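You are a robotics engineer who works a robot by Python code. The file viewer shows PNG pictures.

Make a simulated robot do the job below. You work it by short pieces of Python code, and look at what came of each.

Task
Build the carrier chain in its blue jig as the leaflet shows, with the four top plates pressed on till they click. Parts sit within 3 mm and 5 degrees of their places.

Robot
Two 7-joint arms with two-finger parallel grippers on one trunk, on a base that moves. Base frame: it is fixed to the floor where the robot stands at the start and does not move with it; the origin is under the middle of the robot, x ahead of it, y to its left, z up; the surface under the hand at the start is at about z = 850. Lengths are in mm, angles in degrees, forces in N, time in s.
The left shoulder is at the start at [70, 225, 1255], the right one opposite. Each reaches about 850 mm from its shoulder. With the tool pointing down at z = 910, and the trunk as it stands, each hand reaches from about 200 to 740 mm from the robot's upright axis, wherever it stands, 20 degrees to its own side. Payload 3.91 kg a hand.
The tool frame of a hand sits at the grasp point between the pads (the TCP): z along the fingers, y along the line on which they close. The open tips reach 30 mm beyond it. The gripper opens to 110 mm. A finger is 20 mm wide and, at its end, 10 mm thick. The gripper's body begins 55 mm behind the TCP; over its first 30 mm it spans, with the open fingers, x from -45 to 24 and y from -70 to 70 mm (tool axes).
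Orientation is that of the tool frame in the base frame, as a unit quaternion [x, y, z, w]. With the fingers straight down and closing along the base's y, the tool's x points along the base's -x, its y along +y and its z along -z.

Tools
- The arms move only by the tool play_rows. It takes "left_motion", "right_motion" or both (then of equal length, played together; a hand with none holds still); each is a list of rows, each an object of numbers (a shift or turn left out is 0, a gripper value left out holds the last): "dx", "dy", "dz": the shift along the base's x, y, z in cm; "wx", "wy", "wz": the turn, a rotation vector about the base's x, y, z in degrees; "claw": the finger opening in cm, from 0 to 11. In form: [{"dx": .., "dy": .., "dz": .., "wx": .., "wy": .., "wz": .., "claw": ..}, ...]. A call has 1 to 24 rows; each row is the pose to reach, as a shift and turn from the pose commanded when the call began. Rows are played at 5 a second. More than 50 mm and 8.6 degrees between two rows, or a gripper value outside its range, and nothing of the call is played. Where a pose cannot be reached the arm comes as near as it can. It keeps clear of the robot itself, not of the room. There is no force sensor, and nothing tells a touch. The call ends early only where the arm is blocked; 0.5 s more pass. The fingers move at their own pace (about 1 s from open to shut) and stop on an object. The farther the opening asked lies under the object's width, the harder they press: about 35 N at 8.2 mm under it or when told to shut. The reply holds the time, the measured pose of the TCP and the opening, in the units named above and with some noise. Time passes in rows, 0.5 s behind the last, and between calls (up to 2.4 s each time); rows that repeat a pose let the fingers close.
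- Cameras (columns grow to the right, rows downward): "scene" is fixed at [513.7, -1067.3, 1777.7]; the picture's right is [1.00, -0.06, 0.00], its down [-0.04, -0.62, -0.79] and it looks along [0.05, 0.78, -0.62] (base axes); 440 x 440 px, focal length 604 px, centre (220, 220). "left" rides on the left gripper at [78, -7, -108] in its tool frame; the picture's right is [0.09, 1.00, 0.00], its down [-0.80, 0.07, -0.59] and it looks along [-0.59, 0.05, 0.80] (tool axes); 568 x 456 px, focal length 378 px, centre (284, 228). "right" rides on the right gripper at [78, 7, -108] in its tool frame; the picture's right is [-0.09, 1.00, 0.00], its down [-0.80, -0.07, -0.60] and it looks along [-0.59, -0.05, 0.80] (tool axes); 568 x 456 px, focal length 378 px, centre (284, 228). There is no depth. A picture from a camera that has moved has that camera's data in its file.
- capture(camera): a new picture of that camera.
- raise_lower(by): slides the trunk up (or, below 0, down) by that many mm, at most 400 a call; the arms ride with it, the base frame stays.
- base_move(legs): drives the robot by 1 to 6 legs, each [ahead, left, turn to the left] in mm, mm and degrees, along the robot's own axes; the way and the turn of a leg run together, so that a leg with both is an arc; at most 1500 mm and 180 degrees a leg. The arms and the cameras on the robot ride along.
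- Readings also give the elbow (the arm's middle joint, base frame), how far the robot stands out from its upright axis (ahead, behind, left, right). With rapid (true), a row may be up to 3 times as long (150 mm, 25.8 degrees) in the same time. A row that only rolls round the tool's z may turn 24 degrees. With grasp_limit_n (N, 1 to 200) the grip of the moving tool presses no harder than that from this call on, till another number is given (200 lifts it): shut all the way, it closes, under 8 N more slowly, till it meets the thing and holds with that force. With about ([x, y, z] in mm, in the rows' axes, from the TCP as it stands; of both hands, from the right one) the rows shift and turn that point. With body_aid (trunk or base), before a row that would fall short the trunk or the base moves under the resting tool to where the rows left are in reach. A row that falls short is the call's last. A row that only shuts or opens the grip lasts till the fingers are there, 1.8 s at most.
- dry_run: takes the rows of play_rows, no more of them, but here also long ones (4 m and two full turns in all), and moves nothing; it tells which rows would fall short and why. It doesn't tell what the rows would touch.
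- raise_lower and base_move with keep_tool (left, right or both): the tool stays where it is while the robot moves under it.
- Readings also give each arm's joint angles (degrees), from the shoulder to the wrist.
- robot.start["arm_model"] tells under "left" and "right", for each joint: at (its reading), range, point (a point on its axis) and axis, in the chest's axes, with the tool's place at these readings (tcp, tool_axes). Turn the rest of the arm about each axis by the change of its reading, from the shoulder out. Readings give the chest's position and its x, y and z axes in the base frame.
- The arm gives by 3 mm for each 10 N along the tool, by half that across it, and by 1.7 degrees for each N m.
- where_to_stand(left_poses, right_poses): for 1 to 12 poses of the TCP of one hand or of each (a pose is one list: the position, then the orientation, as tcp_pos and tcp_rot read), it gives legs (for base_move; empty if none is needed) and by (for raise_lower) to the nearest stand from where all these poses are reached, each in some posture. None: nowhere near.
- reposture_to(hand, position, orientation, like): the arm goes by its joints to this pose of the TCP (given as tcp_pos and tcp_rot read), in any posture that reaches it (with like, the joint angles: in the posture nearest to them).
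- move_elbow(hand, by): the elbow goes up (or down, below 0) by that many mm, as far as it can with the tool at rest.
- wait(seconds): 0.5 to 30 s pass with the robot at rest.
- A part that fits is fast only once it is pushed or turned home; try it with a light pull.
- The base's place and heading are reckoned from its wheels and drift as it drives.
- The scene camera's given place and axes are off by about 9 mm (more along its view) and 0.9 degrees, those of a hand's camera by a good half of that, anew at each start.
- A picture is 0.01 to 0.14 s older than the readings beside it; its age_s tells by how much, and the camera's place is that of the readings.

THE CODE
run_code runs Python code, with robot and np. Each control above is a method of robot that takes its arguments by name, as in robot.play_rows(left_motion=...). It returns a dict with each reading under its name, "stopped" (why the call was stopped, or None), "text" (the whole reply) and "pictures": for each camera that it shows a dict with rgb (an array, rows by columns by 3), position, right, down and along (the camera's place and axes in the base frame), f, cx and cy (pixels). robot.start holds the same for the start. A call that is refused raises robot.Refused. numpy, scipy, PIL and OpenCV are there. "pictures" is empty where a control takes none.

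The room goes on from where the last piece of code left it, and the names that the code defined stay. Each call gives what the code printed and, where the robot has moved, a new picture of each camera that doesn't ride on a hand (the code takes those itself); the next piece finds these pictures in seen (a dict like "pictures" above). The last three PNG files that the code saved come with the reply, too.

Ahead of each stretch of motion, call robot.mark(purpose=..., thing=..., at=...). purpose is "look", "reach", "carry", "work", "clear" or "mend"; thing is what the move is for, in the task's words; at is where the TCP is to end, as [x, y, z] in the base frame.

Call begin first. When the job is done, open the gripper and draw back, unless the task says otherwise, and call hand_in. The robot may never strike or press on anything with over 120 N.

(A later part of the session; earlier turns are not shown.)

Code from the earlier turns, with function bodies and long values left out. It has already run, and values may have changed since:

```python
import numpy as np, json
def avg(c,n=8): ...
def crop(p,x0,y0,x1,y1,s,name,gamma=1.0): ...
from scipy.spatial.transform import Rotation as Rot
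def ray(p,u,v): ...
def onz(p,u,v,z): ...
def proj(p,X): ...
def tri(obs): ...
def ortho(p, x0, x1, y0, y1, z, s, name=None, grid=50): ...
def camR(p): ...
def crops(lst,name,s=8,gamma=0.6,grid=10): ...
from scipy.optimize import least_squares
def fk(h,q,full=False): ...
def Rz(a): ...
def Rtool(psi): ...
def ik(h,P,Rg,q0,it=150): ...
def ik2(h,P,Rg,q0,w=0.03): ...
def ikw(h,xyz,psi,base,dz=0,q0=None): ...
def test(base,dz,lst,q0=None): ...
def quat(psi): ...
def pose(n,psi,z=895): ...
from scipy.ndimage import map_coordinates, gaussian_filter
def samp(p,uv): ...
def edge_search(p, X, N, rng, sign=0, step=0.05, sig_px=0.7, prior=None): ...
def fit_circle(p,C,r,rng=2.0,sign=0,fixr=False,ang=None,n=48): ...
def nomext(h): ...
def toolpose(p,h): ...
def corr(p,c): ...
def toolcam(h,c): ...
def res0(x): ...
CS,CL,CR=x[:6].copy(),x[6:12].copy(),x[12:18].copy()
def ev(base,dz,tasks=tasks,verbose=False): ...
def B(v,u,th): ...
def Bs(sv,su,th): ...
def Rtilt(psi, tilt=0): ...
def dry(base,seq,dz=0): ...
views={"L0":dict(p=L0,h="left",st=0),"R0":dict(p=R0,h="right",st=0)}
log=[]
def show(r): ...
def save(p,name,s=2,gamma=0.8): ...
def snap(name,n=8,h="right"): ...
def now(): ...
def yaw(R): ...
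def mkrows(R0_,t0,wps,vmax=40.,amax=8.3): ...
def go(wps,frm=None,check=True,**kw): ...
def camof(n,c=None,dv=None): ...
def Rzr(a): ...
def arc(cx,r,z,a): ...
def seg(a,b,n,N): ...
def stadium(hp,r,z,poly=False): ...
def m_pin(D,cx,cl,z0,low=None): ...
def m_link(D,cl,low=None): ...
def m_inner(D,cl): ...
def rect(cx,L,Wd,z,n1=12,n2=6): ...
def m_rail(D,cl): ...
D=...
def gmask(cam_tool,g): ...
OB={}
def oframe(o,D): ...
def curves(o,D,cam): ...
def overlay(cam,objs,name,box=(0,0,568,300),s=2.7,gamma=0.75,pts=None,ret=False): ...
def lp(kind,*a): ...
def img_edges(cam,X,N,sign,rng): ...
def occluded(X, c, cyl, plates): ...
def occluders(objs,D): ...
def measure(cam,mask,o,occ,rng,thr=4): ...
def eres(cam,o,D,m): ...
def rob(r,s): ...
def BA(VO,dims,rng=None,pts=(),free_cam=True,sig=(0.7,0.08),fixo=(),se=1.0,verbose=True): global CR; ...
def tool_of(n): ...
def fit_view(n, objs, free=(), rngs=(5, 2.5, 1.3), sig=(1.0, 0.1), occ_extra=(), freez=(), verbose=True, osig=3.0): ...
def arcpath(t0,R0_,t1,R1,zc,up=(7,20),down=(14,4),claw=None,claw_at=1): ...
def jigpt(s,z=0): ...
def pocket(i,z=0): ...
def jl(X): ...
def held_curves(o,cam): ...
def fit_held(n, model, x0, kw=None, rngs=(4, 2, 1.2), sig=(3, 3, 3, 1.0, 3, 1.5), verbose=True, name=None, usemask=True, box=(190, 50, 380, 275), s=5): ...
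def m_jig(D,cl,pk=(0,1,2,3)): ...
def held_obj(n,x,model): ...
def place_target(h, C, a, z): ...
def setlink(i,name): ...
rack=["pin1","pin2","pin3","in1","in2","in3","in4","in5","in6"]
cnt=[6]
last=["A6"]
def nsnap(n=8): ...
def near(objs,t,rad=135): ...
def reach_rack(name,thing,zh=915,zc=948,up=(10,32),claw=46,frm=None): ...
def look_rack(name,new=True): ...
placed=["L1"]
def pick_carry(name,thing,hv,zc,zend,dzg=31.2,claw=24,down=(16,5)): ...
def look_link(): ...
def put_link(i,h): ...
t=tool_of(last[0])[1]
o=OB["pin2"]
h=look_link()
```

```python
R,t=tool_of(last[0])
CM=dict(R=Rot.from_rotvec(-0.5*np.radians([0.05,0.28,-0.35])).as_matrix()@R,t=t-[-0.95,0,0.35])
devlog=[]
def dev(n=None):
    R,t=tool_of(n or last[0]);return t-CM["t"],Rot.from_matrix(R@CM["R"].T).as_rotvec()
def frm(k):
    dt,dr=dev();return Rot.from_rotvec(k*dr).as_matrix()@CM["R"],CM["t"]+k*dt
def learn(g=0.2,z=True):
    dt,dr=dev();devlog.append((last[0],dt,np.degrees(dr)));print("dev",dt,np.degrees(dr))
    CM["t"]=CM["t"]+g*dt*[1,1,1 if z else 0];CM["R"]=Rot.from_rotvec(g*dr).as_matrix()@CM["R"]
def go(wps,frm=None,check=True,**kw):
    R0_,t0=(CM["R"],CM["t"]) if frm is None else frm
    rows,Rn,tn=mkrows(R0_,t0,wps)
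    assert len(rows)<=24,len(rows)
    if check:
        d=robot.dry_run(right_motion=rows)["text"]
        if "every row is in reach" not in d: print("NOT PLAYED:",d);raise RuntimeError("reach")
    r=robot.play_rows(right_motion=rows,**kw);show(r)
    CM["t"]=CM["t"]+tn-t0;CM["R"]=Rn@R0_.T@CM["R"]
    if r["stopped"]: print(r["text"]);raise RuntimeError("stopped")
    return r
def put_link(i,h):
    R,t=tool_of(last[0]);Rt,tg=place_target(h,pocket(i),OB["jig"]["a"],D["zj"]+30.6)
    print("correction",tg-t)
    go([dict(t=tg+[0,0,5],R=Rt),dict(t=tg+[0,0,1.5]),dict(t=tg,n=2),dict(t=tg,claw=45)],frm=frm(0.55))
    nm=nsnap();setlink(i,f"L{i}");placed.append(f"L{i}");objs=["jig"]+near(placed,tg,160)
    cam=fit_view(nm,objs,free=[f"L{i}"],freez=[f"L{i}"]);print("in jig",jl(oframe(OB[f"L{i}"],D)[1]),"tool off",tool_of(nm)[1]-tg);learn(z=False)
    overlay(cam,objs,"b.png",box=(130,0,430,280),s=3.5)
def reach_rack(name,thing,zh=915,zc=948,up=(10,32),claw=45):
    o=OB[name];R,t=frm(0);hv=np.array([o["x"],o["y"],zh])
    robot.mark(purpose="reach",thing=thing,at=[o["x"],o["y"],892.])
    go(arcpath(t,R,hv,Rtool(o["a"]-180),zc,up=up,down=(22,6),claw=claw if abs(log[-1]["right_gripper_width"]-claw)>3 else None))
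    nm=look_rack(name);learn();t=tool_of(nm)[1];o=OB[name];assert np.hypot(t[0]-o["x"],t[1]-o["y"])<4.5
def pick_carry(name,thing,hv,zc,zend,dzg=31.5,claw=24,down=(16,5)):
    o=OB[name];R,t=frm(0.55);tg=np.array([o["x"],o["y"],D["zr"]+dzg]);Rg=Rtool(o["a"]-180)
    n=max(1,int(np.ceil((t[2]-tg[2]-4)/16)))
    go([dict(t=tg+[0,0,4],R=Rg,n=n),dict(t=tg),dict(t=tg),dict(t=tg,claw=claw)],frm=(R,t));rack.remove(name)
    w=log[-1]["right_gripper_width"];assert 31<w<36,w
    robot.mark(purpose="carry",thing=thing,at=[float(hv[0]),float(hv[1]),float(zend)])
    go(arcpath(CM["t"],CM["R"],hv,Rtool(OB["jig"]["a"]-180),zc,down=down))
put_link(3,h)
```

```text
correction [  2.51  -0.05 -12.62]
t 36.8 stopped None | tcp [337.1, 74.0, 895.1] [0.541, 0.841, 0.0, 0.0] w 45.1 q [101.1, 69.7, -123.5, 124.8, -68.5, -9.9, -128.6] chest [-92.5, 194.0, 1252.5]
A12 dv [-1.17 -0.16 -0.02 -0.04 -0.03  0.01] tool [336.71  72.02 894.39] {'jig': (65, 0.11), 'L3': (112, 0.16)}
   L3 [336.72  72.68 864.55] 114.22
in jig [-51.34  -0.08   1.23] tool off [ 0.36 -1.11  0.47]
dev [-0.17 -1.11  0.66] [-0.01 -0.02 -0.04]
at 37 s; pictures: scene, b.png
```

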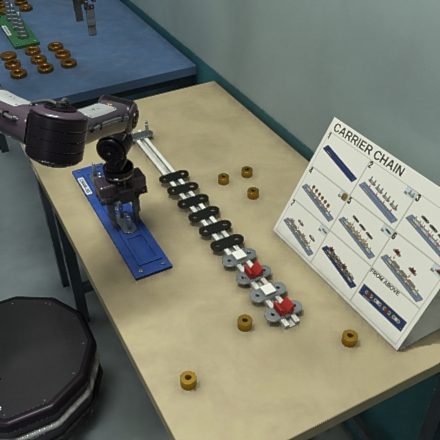

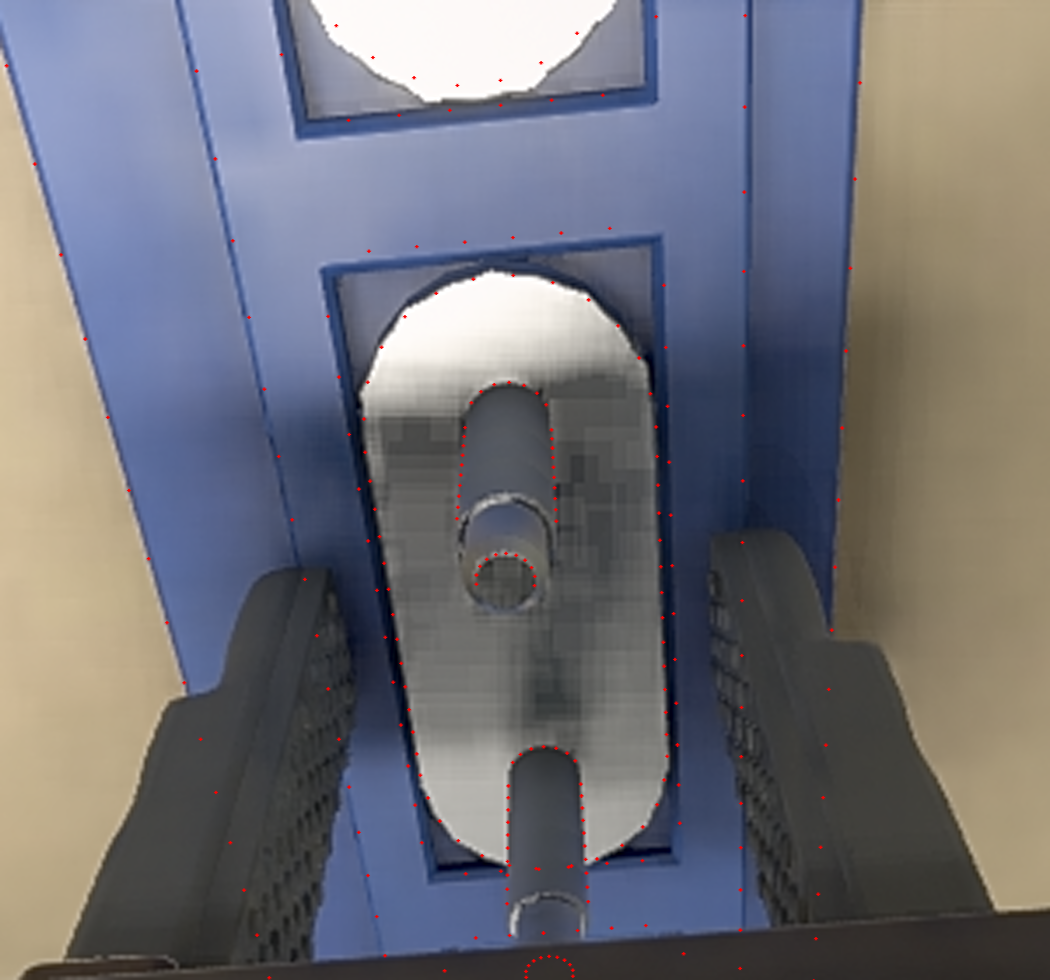

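```python
def set_prior(n):
    # prior of the view's pose: commanded pose (0.6 mm) fused with the two noisy readings (0.9 mm)
    v=views[n];R,t=toolpose(v["p"],"right")
    rd=np.array(v["rd"]["right_tcp_pos"]);v["dv0"]=np.r_[0.5*(CM["t"]-t)+0.25*(rd-t),0,0,0];v["dv"]=v["dv0"].copy()
def coarse(n,objs,occ_extra,span=2.4,step=0.3):
    v=views[n];cam=camof(n);mask=gmask(toolcam("right",CR),v.get("w") or 110);occ=occluders([OB[o] for o in objs]+list(occ_extra),D)
    g=gaussian_filter(cam["rgb"],(0.8,0.8,0),order=(0,1,0)),gaussian_filter(cam["rgb"],(0.8,0.8,0),order=(1,0,0))
    Xs=[];ns=[];sg=[];ws=[]
    for o in objs:
        for X,N,sign,w,tag in curves(OB[o],D,cam):
            if w==0: continue
            uv=proj(cam,X);ok=((X-cam["position"])@cam["along"]>30)&(uv[:,0]>8)&(uv[:,0]<560)&(uv[:,1]>8)&(uv[:,1]<300)&~occluded(X,cam["position"],*occ)
            ij=np.clip(np.nan_to_num(uv),0,[567,455]).astype(int);ok&=mask[ij[:,1],ij[:,0]]==0
            if not ok.any(): continue
            nn=img_edges(cam,X,N,sign,0.5)[1];Xs.append(X[ok]);ns.append(nn[ok]);sg.append(np.full(ok.sum(),sign))
    X=np.vstack(Xs);nn=np.vstack(ns);sg=np.concatenate(sg)
    s=np.arange(-span,span+.01,step);sh=np.array([(a,b,0) for a in s for b in s])
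    uv=proj(cam,X[None]-sh[:,None]);G=samp(dict(rgb=g[0]),uv)*nn[:,0,None]+samp(dict(rgb=g[1]),uv)*nn[:,1,None]
    e=np.where(sg==0,np.linalg.norm(G,axis=2),np.maximum(0,sg*G.mean(2)*1.73))
    sc=np.tanh(e/14).sum(1)-0.5*(sh**2).sum(1)/0.9**2*0.5
    v["dv"]=v.get("dv",np.zeros(6))+np.r_[sh[sc.argmax()],0,0,0]
def fit_view(n,objs,free=(),rngs=(2.5,1.6,1.1),sig=(0.7,0.1),occ_extra=(),freez=(),verbose=True,osig=3.,do_coarse=True):
    v=views[n];mask=gmask(toolcam("right",CR),v.get("w") or 110)
    if do_coarse: coarse(n,objs,occ_extra)
    dv0=v.get("dv0",np.zeros(6))
    free=list(free);freez=list(freez)
    xo=np.array([OB[o][k] for o in free for k in"xya"]+[oframe(OB[o],D)[1][2] for o in freez]);x=np.r_[v.get("dv",np.zeros(6)),xo]
    def un(x):
        O={o:dict(OB[o]) for o in objs}
        for i,o in enumerate(free): O[o].update(zip("xya",x[6+3*i:9+3*i]))
        for i,o in enumerate(freez): O[o]["z"]=x[6+3*len(free)+i]
        return camof(n,None,x[:6]),O
    for rng in rngs:
        cam,O=un(x);occ=occluders(list(O.values())+list(occ_extra),D)
        M={o:measure(cam,mask,O[o],occ,rng) for o in objs};M={o:m for o,m in M.items() if (m[2]>0).sum()>4}
        def f(x):
            cam,O=un(x)
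            return np.concatenate([rob(eres(cam,O[o],D,m),max(0.35,rng/4))/0.7 for o,m in M.items()]+[(x[:6]-dv0)/np.repeat(sig,3),(x[6:]-xo)/osig])
        s=least_squares(f,x,x_scale='jac',max_nfev=20);x=s.x
    cam,O=un(x);v["dv"]=x[:6].copy();v["sd"]=np.sqrt(np.diag(np.linalg.inv(s.jac.T@s.jac)))
    for o in set(free+freez): OB[o]=O[o]
    if verbose:
        print(n,"dv-prior",x[:6]-dv0,"sd",v["sd"][:3],"tool",tool_of(n)[1],{o:(int((m[2]>0).sum()),round(float(np.median(np.abs(eres(cam,O[o],D,m)))),2)) for o,m in M.items()})
        for o in dict.fromkeys(free+freez): print("  ",o,oframe(OB[o],D)[1],round(OB[o]["a"],2))
    return cam
def nsnap(n=8):
    cnt[0]+=1;nm=f"A{cnt[0]}";snap(nm,n);last[0]=nm;set_prior(nm);return nm
dt,dr=devlog[-1][1:];CM["t"]=CM["t"]-0.2*dt*[1,1,0]
setlink(3,"L3");set_prior("A12");objs=["jig","L2","L3"]
cam=fit_view("A12",objs,free=["L3"],freez=["L3"]);print("in jig",jl(oframe(OB["L3"],D)[1]));learn(z=False)
overlay(cam,objs,"b.png",box=(130,0,430,280),s=3.5)
```

```text
A12 dv-prior [-0.98  0.    0.01 -0.02 -0.01 -0.01] sd [0.09 0.12 0.29] tool [336.21  73.12 894.25] {'jig': (71, 0.06), 'L2': (6, 0.14), 'L3': (110, 0.19)}
   L3 [336.22  73.75 864.36] 114.2
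in jig [-50.16  -0.06   1.04]
dev [-0.67 -0.02  0.52] [ 0.01 -0.   -0.04]
at 37 s; pictures: b.png
```

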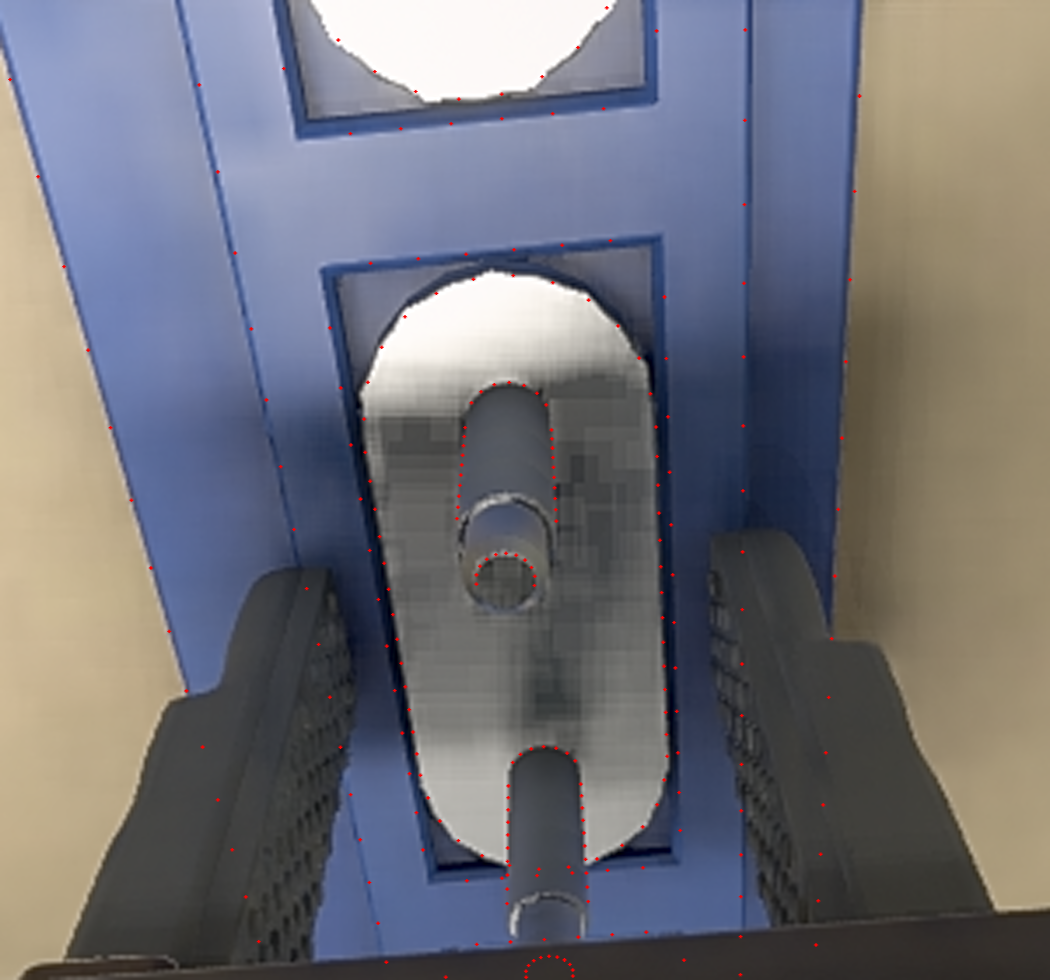

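```python
reach_rack("pin1","fourth pin link")
pick_carry("pin1","fourth pin link into pocket 4",pocket(4,906),948,894)
h=look_link();learn()
```

```text
t 41.5 stopped None | tcp [351.2, 474.8, 915.2] [0.978, 0.211, 0.002, 0.002] w 45.1 q [94.0, -10.2, -113.7, 57.7, -71.0, 15.7, -20.8] chest [-93.0, 197.8, 1251.0]
A13 dv-prior [ 0.08 -0.13  0.48  0.01  0.02  0.07] sd [0.26 0.46 0.3 ] tool [351.37 475.15 915.54] {'pin1': (125, 0.21), 'rail': (88, 0.08)}
   pin1 [351.88 476.21 866.3 ] 24.27
dev [-0.48 -0.88  0.54] [-0.09 -0.21  0.1 ]
t 43.2 stopped None | tcp [350.9, 476.4, 892.6] [0.978, 0.211, 0.001, 0.002] w 33.3 q [91.3, -11.6, -115.4, 54.7, -69.3, 15.3, -21.8] chest [-93.0, 197.8, 1251.0]
t 48.5 stopped None | tcp [378.0, -17.1, 907.4] [0.541, 0.841, -0.002, -0.002] w 33.5 q [106.8, 85.4, -124.1, 117.8, -74.0, -6.7, -149.8] chest [-92.3, 193.5, 1250.6]
held [-0.28  0.04 26.51  0.2  -0.37 -0.03] +- [0.19 0.07 0.35 0.22 0.16 0.12] 86 0.17
A14 dv-prior [-0.32  0.43  0.04  0.   -0.    0.01] sd [0.14 0.13 0.38] tool [377.6  -16.81 906.1 ] {'jig': (49, 0.1), 'L3': (6, 0.1)}
dev [0.38 0.48 0.1 ] [-0.06  0.3   0.08]
at 48 s; pictures: scene, a.png
```

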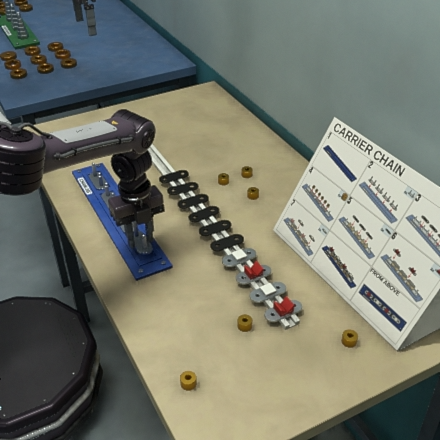

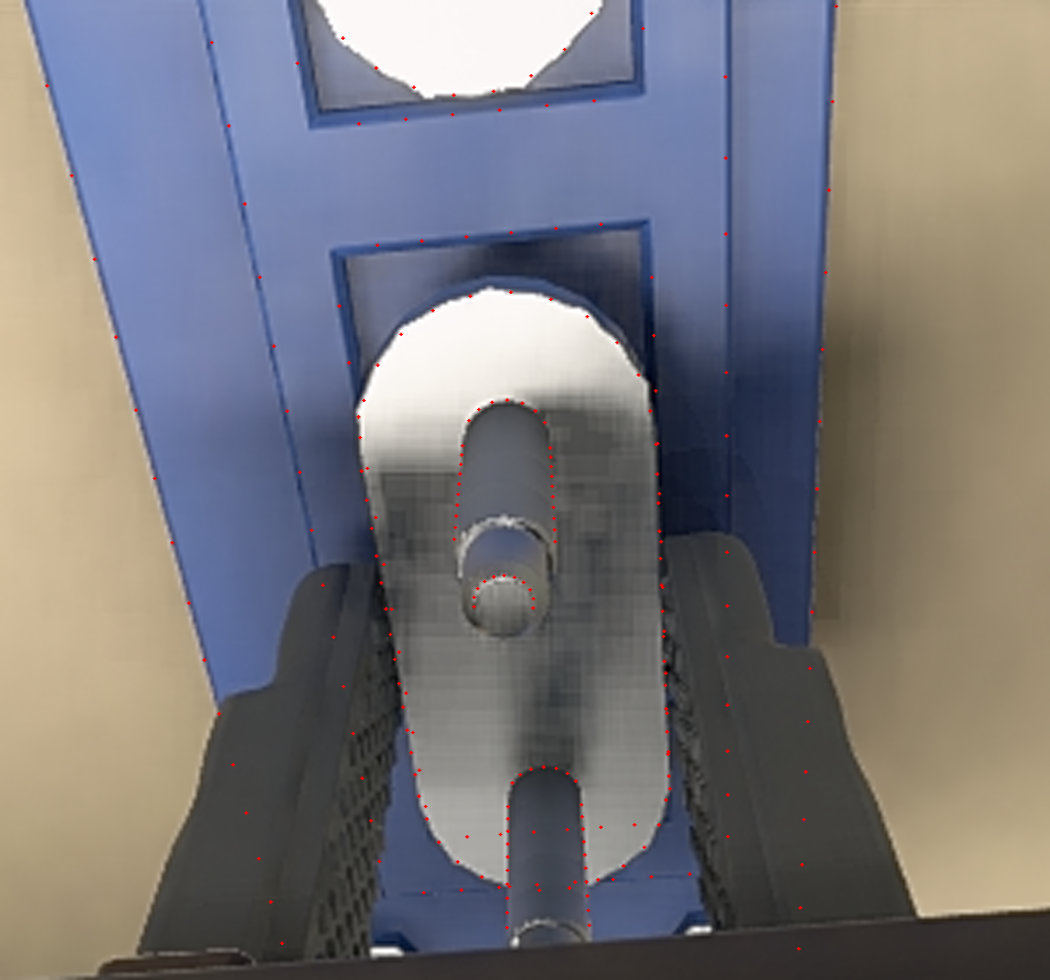

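```python
put_link(4,h)
```

```text
correction [ -0.53  -0.24 -12.18]
t 49.9 stopped None | tcp [377.0, -18.2, 895.2] [0.541, 0.841, 0.0, 0.0] w 45.3 q [105.2, 85.1, -125.0, 117.3, -71.5, -8.0, -150.2] chest [-92.3, 193.7, 1250.6]
A15 dv-prior [-0.61  0.29  0.01  0.04 -0.   -0.03] sd [0.09 0.11 0.3 ] tool [376.18 -17.17 894.04] {'jig': (70, 0.12), 'L3': (7, 0.08), 'L4': (112, 0.2)}
   L4 [377.22 -17.49 863.82] 114.71
in jig [-150.19    0.08    0.5 ] tool off [-0.88 -0.12  0.12]
dev [-0.72  0.09  0.16] [0.06 0.13 0.22]
at 50 s; pictures: scene, b.png
```

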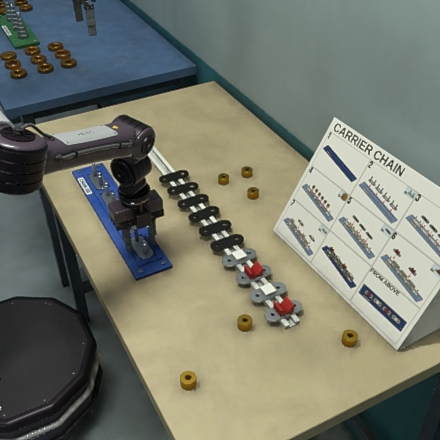

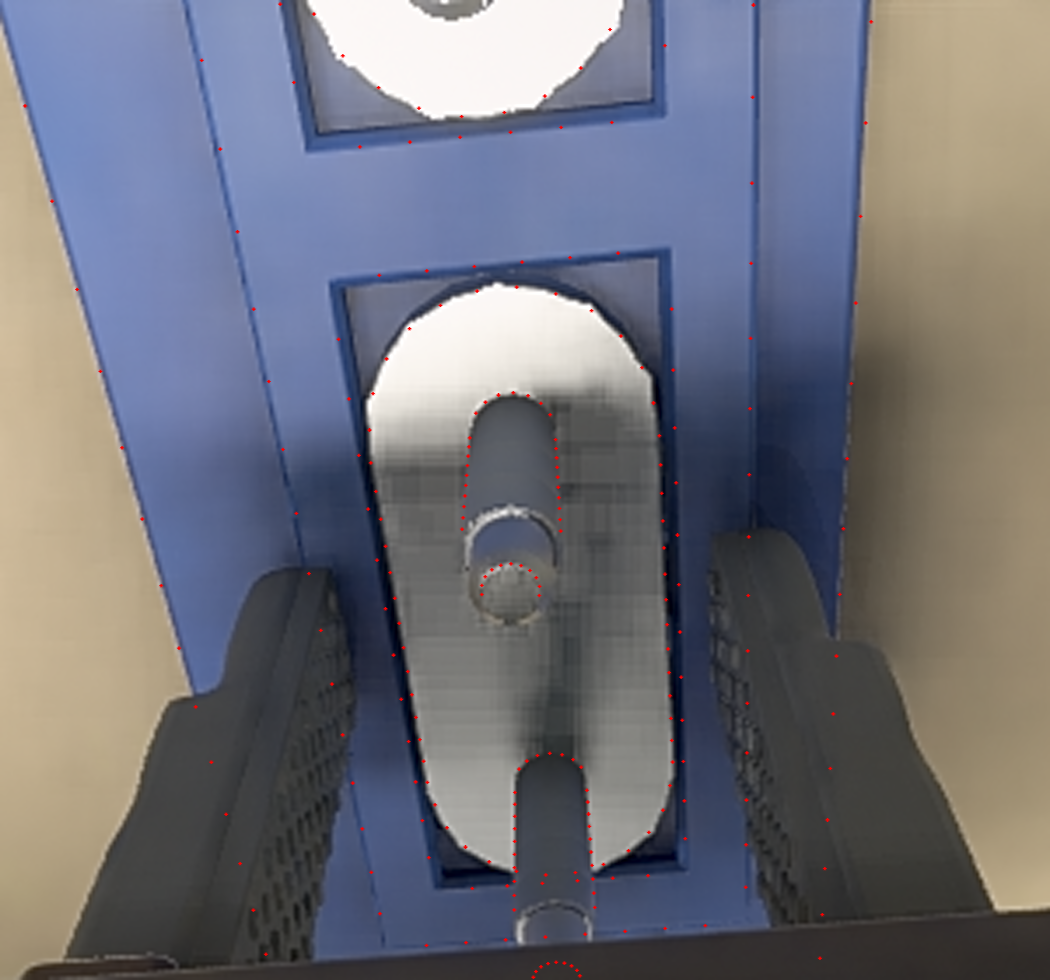

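```python
for k in("L1","L2","L3","L4"): OB[k]["z"]="zp"
D["zp"]=864.25
def look_rack(name,new=True):
    nm=nsnap() if new else last[0];objs=near(rack,tool_of(nm)[1])+["rail"]
    cam=fit_view(nm,objs,free=[o for o in objs if o!="rail"],osig=1.2,rngs=(4,2.5,1.5,1.1));overlay(cam,objs,"a.png",s=2);return nm
reach_rack("in3","first inner plate",zh=912)
```

```text
t 53.5 stopped None | tcp [501.6, 148.0, 912.1] [0.976, 0.22, -0.002, 0.001] w 45.3 q [96.2, 45.4, -113.7, 85.1, -71.2, 5.8, -51.9] chest [-91.4, 195.1, 1253.5]
A16 dv-prior [-0.6  -0.53  0.26 -0.05  0.03 -0.04] sd [0.21 0.4  0.21] tool [500.41 147.65 912.54] {'in1': (63, 0.18), 'in2': (63, 0.15), 'in3': (88, 0.26), 'in4': (63, 0.19), 'in5': (70, 0.14), 'rail': (61, 0.08)}
   in1 [451.69 259.93 866.06] 24.68
   in2 [474.99 204.01 866.06] 18.76
   in3 [499.88 148.25 866.06] 24.58
   in4 [525.03  93.9  866.06] 29.56
   in5 [549.43  38.82 866.06] 24.35
dev [-0.21 -0.95  0.54] [-0.2   0.07  0.42]
at 53 s; pictures: scene, a.png
```

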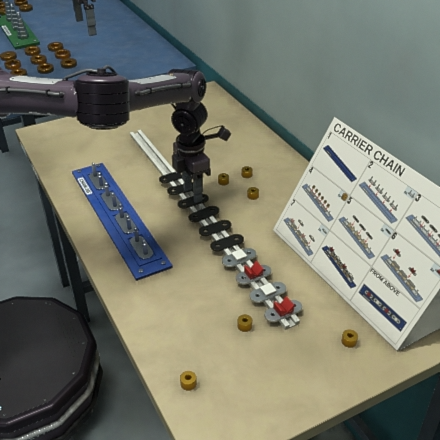

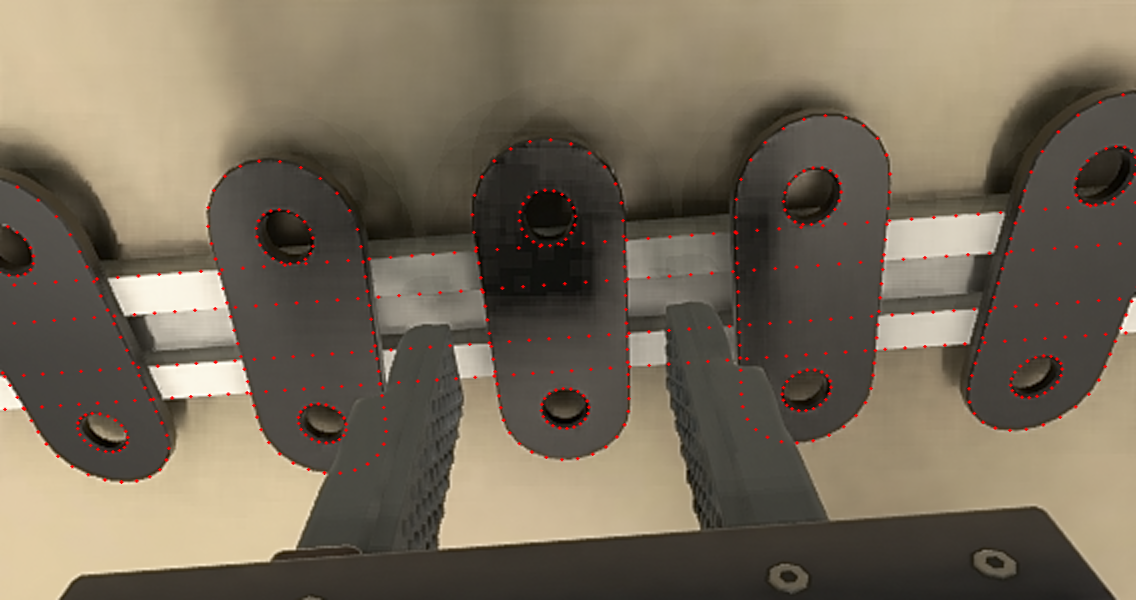

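```python
def pinxy(k):
    o=OB[f"L{(k+1)//2}"];return np.array([o["x"],o["y"],0])+Rzr(o["a"])@[25 if k%2 else -25,0,0]
def span(k1,k2):
    a,b=pinxy(k1),pinxy(k2);return (a+b)/2,np.degrees(np.arctan2(*(a-b)[1::-1])),np.linalg.norm(a-b)
for k in(2,4,6): print(span(k,k+1))
def look_held(model,x0,rad=170,box=(130,0,430,280),s=3.5,sig=(3,3,1.0,1.0,1.0,1.5),new=True):
    nm=nsnap(12) if new else last[0];h=fit_held(nm,model,x0,sig=sig)
    objs=["jig"]+near(placed,tool_of(nm)[1],rad)
    cam=fit_view(nm,objs,occ_extra=[held_obj(nm,h,model)])
    overlay(cam,objs+[held_obj(nm,h,model)],"a.png",box=box,s=s,gamma=0.6)
    if new: learn()
    return h
C,a,_=span(6,7)
pick_carry("in3","first inner plate onto the pins between links 3 and 4",C+[0,0,938.5],953,896,down=(9,3))
h=look_held("inner",[0,0,26.3,0,0,0])
```

```text
(array([274.12, 210.61,   0.  ]), np.float64(114.0761002621676), np.float64(50.034065481574416))
(array([315.78, 119.54,   0.  ]), np.float64(113.91312715175914), np.float64(50.28061625793188))
(array([356.62,  28.08,   0.  ]), np.float64(113.93369755197985), np.float64(50.03682499929852))
t 55.5 stopped None | tcp [498.7, 147.4, 892.5] [0.977, 0.211, 0.002, 0.002] w 33.4 q [93.8, 44.8, -114.0, 84.0, -68.9, 4.4, -51.1] chest [-91.3, 195.2, 1253.5]
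t 58.9 stopped None | tcp [356.3, 27.1, 937.8] [0.542, 0.84, 0.002, 0.0] w 33.4 q [108.1, 81.3, -119.8, 125.6, -78.4, -4.9, -137.5] chest [-92.9, 195.2, 1250.9]
held [-0.07  0.06 25.5   0.23  0.61  0.1 ] +- [0.27 0.09 0.6  0.83 0.52 0.2 ] 67 0.26
A17 dv-prior [-0.95 -0.28 -0.18 -0.    0.02 -0.02] sd [0.18 0.3  0.35] tool [355.49  27.31 937.83] {'jig': (60, 0.12), 'L3': (24, 0.25), 'L4': (17, 0.09)}
dev [-1.13 -0.77 -0.67] [ 0.21 -0.04 -0.05]
at 59 s; pictures: scene, a.png
```

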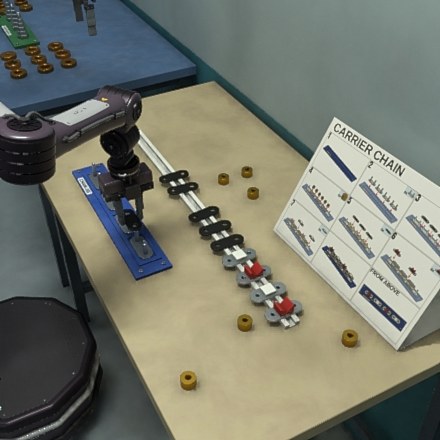

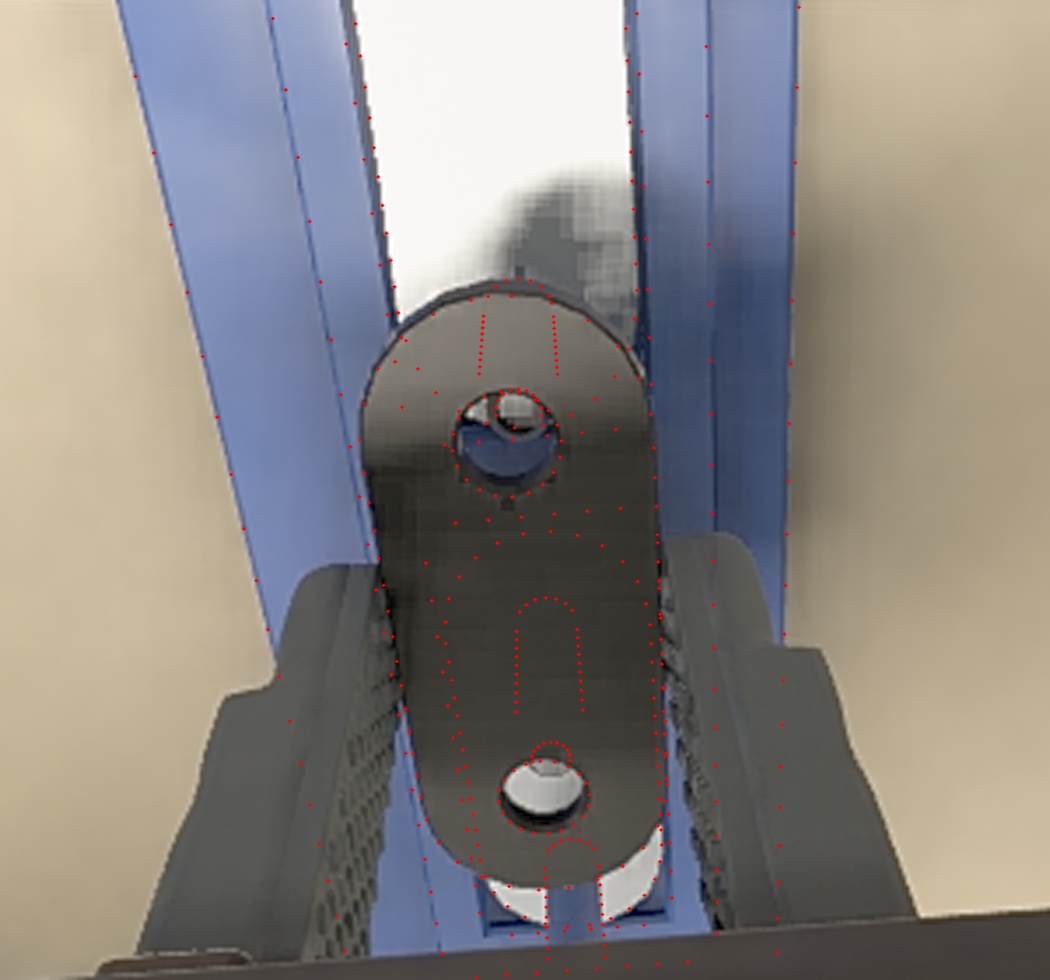

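```python
def thread(h,k1,k2,z,k=0.55,n=4):
    C,a,_=span(k1,k2);R,t=tool_of(last[0]);Rt,tg=place_target(h,C,a,z);print("correction",tg-t,yaw(Rt)-yaw(R))
    go([dict(t=np.r_[tg[:2],t[2]-1.5],R=Rt),dict(t=tg,n=n)],frm=frm(k));return Rt,tg
Rt,tg=thread(h,6,7,921)
h2=look_held("inner",h,box=(190,50,380,275),s=5);print("off",tool_of(last[0])[1]-tg)
```

```text
correction [  1.05   0.81 -16.83] -0.19124030978741757
t 60.3 stopped None | tcp [355.6, 28.0, 921.2] [0.543, 0.84, 0.001, -0.001] w 33.4 q [109.6, 79.9, -125.2, 124.3, -74.6, -6.2, -138.0] chest [-92.9, 195.2, 1251.1]
held [ 0.16  0.1  25.11  0.43  0.82  0.06] +- [0.26 0.08 0.55 0.83 0.47 0.18] 67 0.25
A18 dv-prior [-0.26 -0.06  0.09  0.01  0.03  0.02] sd [0.12 0.22 0.31] tool [356.48  27.78 921.46] {'jig': (53, 0.13), 'L3': (31, 0.41), 'L4': (30, 0.1)}
dev [-0.55 -0.69  0.16] [ 0.2  -0.06  0.05]
off [-0.06 -0.35  0.46]
at 60 s; pictures: scene, a.png
```

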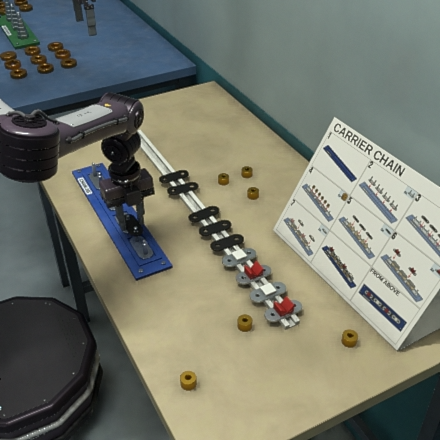

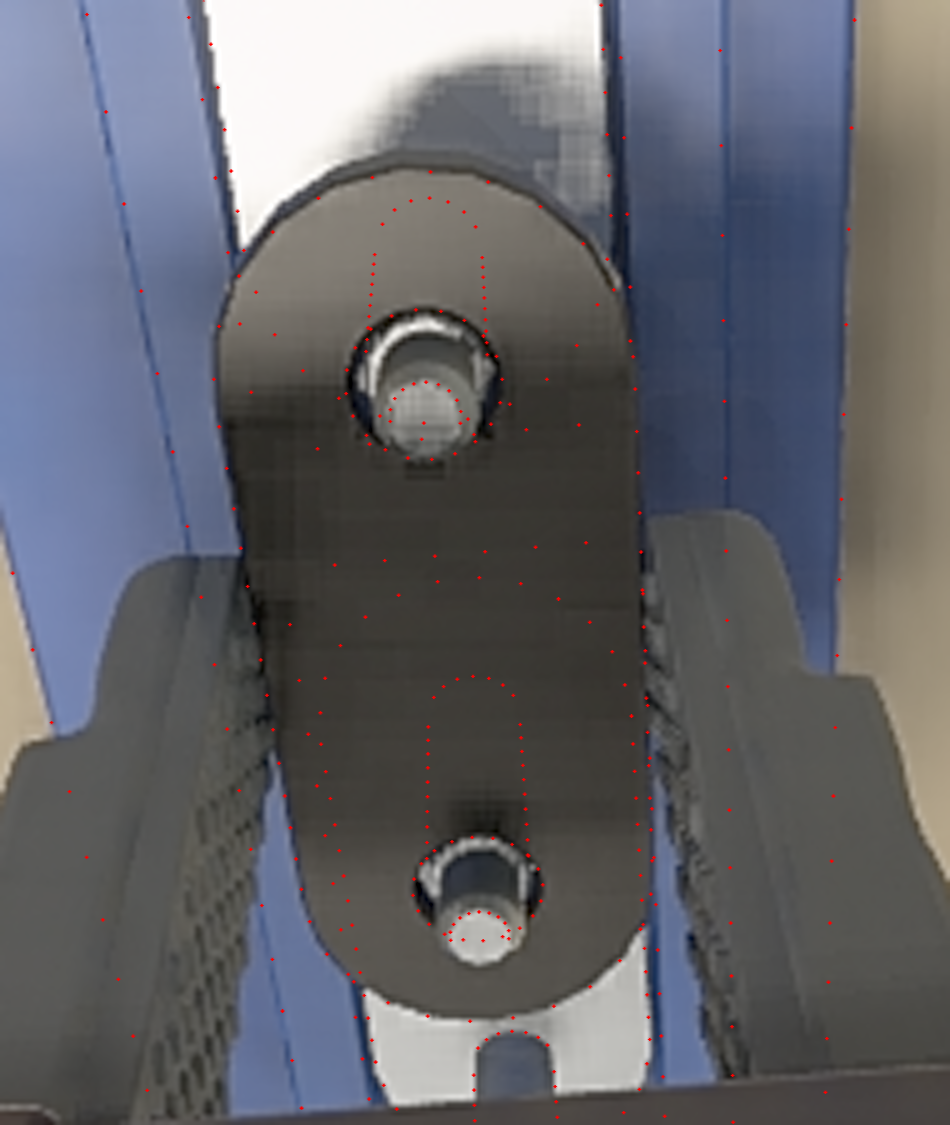

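```python
def slide_release(tg,Rt,z,claw=45,k=0.55,n=2):
    t2=np.r_[tg[:2],z]
    go([dict(t=t2+[0,0,3],R=Rt,n=n),dict(t=t2,n=2),dict(t=t2,claw=claw)],frm=frm(k));return t2
def check_new(name,ob,tg,rad=170,box=(130,0,430,280),s=3.5,free=()):
    OB[name]=ob
    if name not in placed: placed.append(name)
    nm=nsnap();objs=["jig"]+near(placed,tg,rad)
    cam=fit_view(nm,objs,free=[name]+list(free),freez=[name],osig=1.5);print("in jig",jl(oframe(OB[name],D)[1]),"tool off",tool_of(nm)[1]-tg);learn(z=False)
    overlay(cam,objs,"b.png",box=box,s=s,gamma=0.6)
def plate_ob(m,k1,k2,z): C,a,_=span(k1,k2);return dict(m=m,x=C[0],y=C[1],a=a,z=z)
t2=slide_release(tg,Rt,895.3)
check_new("I3",plate_ob("inner",6,7,869.3),t2)
```

```text
t 61.7 stopped None | tcp [357.4, 29.0, 895.7] [0.542, 0.84, -0.001, 0.003] w 45.4 q [105.5, 77.6, -126.7, 121.9, -70.0, -8.6, -138.8] chest [-93.0, 195.2, 1251.1]
A19 dv-prior [ 0.1  -0.44  0.27 -0.01 -0.01 -0.01] sd [0.09 0.18 0.3 ] tool [357.01  28.05 895.59] {'jig': (62, 0.13), 'L3': (48, 0.37), 'L4': (28, 0.32), 'I3': (57, 0.24)}
   I3 [357.07  27.57 869.15] 114.28
in jig [-100.83   -0.08    5.83] tool off [ 0.47 -0.07  0.29]
dev [ 0.23 -0.37  0.36] [-0.17 -0.03  0.15]
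at 62 s; pictures: scene, b.png
```

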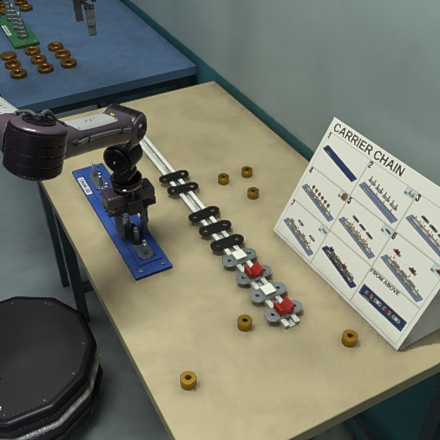

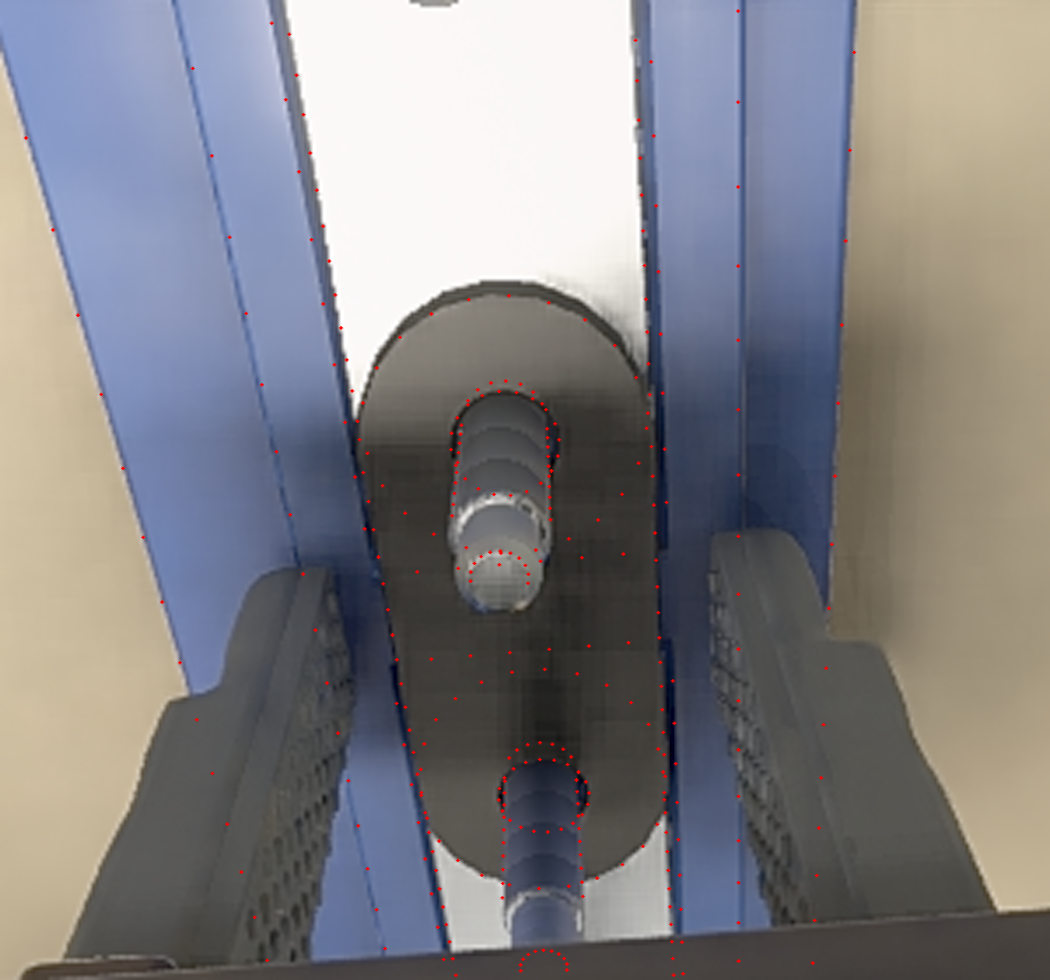

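```python
reach_rack("in2","second inner plate",zh=912)
C,a,_=span(4,5)
pick_carry("in2","second inner plate onto the pins between links 2 and 3",C+[0,0,938.5],953,896,down=(9,3))
h=look_held("inner",[0,0,25.8,0,0,0])
```

```text
t 65.4 stopped None | tcp [475.8, 203.9, 912.8] [0.987, 0.163, -0.002, 0.0] w 45.4 q [97.3, 38.2, -114.3, 86.7, -70.6, 6.9, -36.5] chest [-91.6, 197.1, 1248.1]
A20 dv-prior [ 0.29 -0.31  0.17 -0.09 -0.03 -0.04] sd [0.24 0.45 0.24] tool [475.66 203.79 912.63] {'in1': (53, 0.1), 'in2': (84, 0.23), 'in4': (67, 0.18), 'rail': (122, 0.06)}
   in1 [451.62 260.26 866.06] 24.44
   in2 [474.84 204.27 866.06] 18.89
   in4 [524.79  94.41 866.06] 29.4
dev [ 0.67 -0.22  0.63] [-0.04  0.24 -0.11]
t 67.1 stopped None | tcp [475.4, 205.3, 893.1] [0.986, 0.164, 0.0, 0.001] w 33.6 q [95.0, 37.3, -114.8, 85.6, -68.6, 5.2, -36.6] chest [-91.4, 197.2, 1248.1]
t 70.7 stopped None | tcp [315.0, 120.5, 938.6] [0.542, 0.84, 0.0, -0.002] w 33.4 q [111.4, 60.1, -124.9, 130.7, -70.9, -2.4, -113.6] chest [-92.1, 194.3, 1249.4]
held [ 0.35  0.04 25.59  0.24  0.5   0.01] +- [0.28 0.09 0.58 0.86 0.5  0.19] 67 0.25
A21 dv-prior [-0.07  0.07 -0.24 -0.    0.01  0.01] sd [0.28 0.57 0.41] tool [315.87 119.78 938.48] {'jig': (56, 0.11), 'L2': (22, 0.19), 'L3': (9, 0.47), 'I3': (8, 0.17)}
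dev [ 0.08  0.25 -0.02] [ 0.05  0.14 -0.05]
at 71 s; pictures: scene, a.png
```

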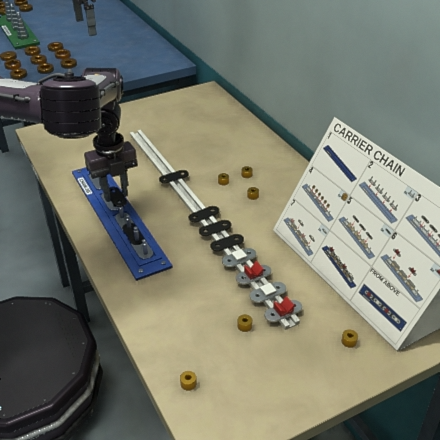

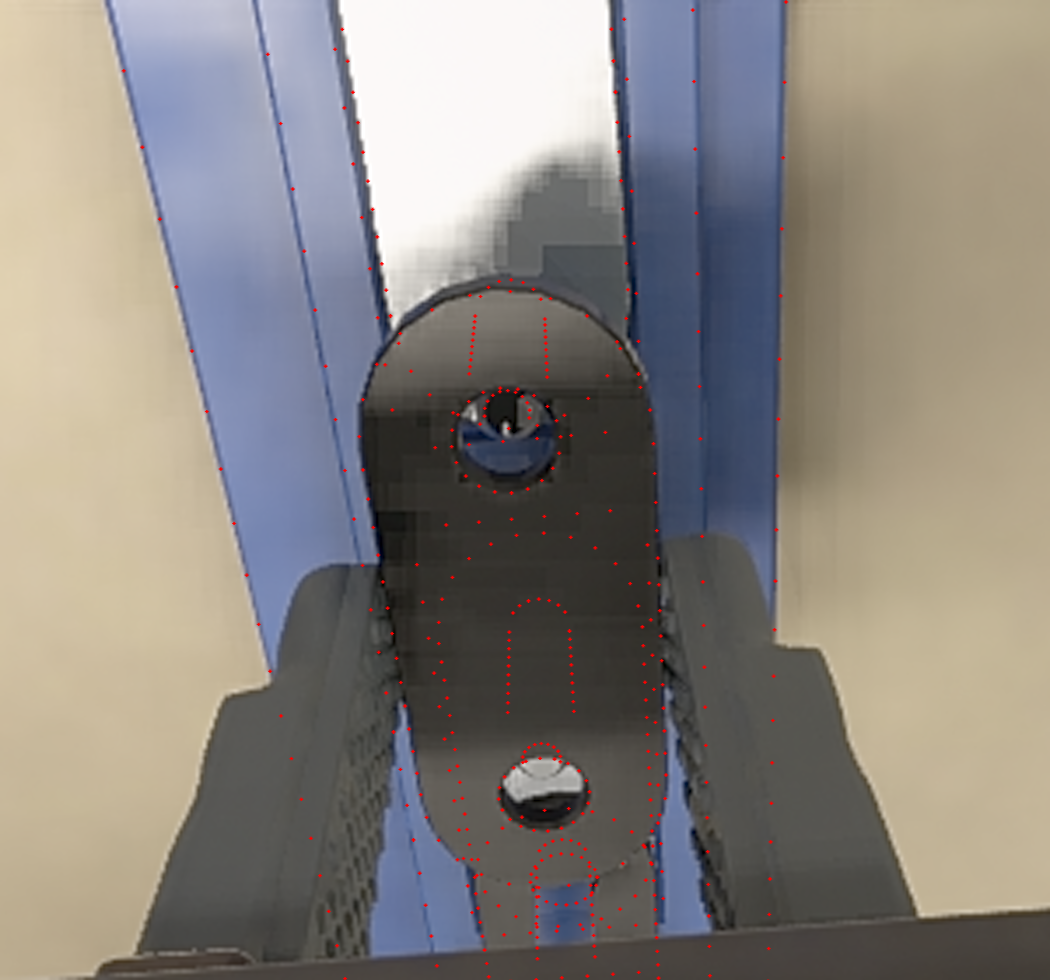

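```python
def put_inner(name,h,k1,k2,zmid,zrest):
    Rt,tg=thread(h,k1,k2,zmid)
    h2=look_held("inner",h,box=(190,50,380,275),s=4);off=tool_of(last[0])[1]-tg;print("off",off)
    assert off[2]<1.6 and h2[2]>h[2]-1.3 and abs(h2[4]-h[4])<2,"does not run free"
    t2=slide_release(tg,Rt,zrest+h[2]+0.6)
    check_new(name,plate_ob("inner",k1,k2,zrest),t2)
put_inner("I2",h,4,5,921,869.2)
```

```text
correction [  0.02  -0.59 -17.48] -0.3021259504736804
t 72.0 stopped None | tcp [316.3, 120.3, 922.0] [0.543, 0.84, -0.001, -0.002] w 33.4 q [108.7, 59.3, -125.8, 129.2, -68.8, -4.8, -114.4] chest [-92.1, 194.3, 1249.4]
held [ 0.54  0.08 25.29  0.37  0.91 -0.01] +- [0.27 0.08 0.55 0.83 0.49 0.17] 64 0.28
A22 dv-prior [ 0.    0.03 -0.07  0.    0.01  0.05] sd [0.13 0.23 0.33] tool [315.87 119.61 921.3 ] {'jig': (52, 0.1), 'L2': (30, 0.37), 'L3': (19, 0.18), 'I3': (7, 0.21)}
dev [0.02 0.52 0.29] [-0.01  0.28  0.18]
off [-0.02  0.41  0.3 ]
t 73.5 stopped None | tcp [317.0, 118.3, 897.0] [0.548, 0.836, 0.001, 0.002] w 45.4 q [101.5, 59.2, -123.9, 126.8, -67.0, -9.6, -116.0] chest [-92.4, 194.8, 1250.9]
A23 dv-prior [-0.51  0.54 -0.14 -0.03  0.04  0.09] sd [0.14 0.36 0.3 ] tool [315.74 119.08 895.64] {'jig': (63, 0.15), 'L2': (50, 0.36), 'L3': (29, 0.49), 'I2': (65, 0.25)}
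   I2 [315.67 119.03 869.22] 113.94
in jig [-0.43  0.05  5.9 ] tool off [-0.15 -0.11  0.25]
dev [-0.14  0.11  0.38] [ 0.05 -0.08 -0.2 ]
at 74 s; pictures: scene, a.png, b.png
```

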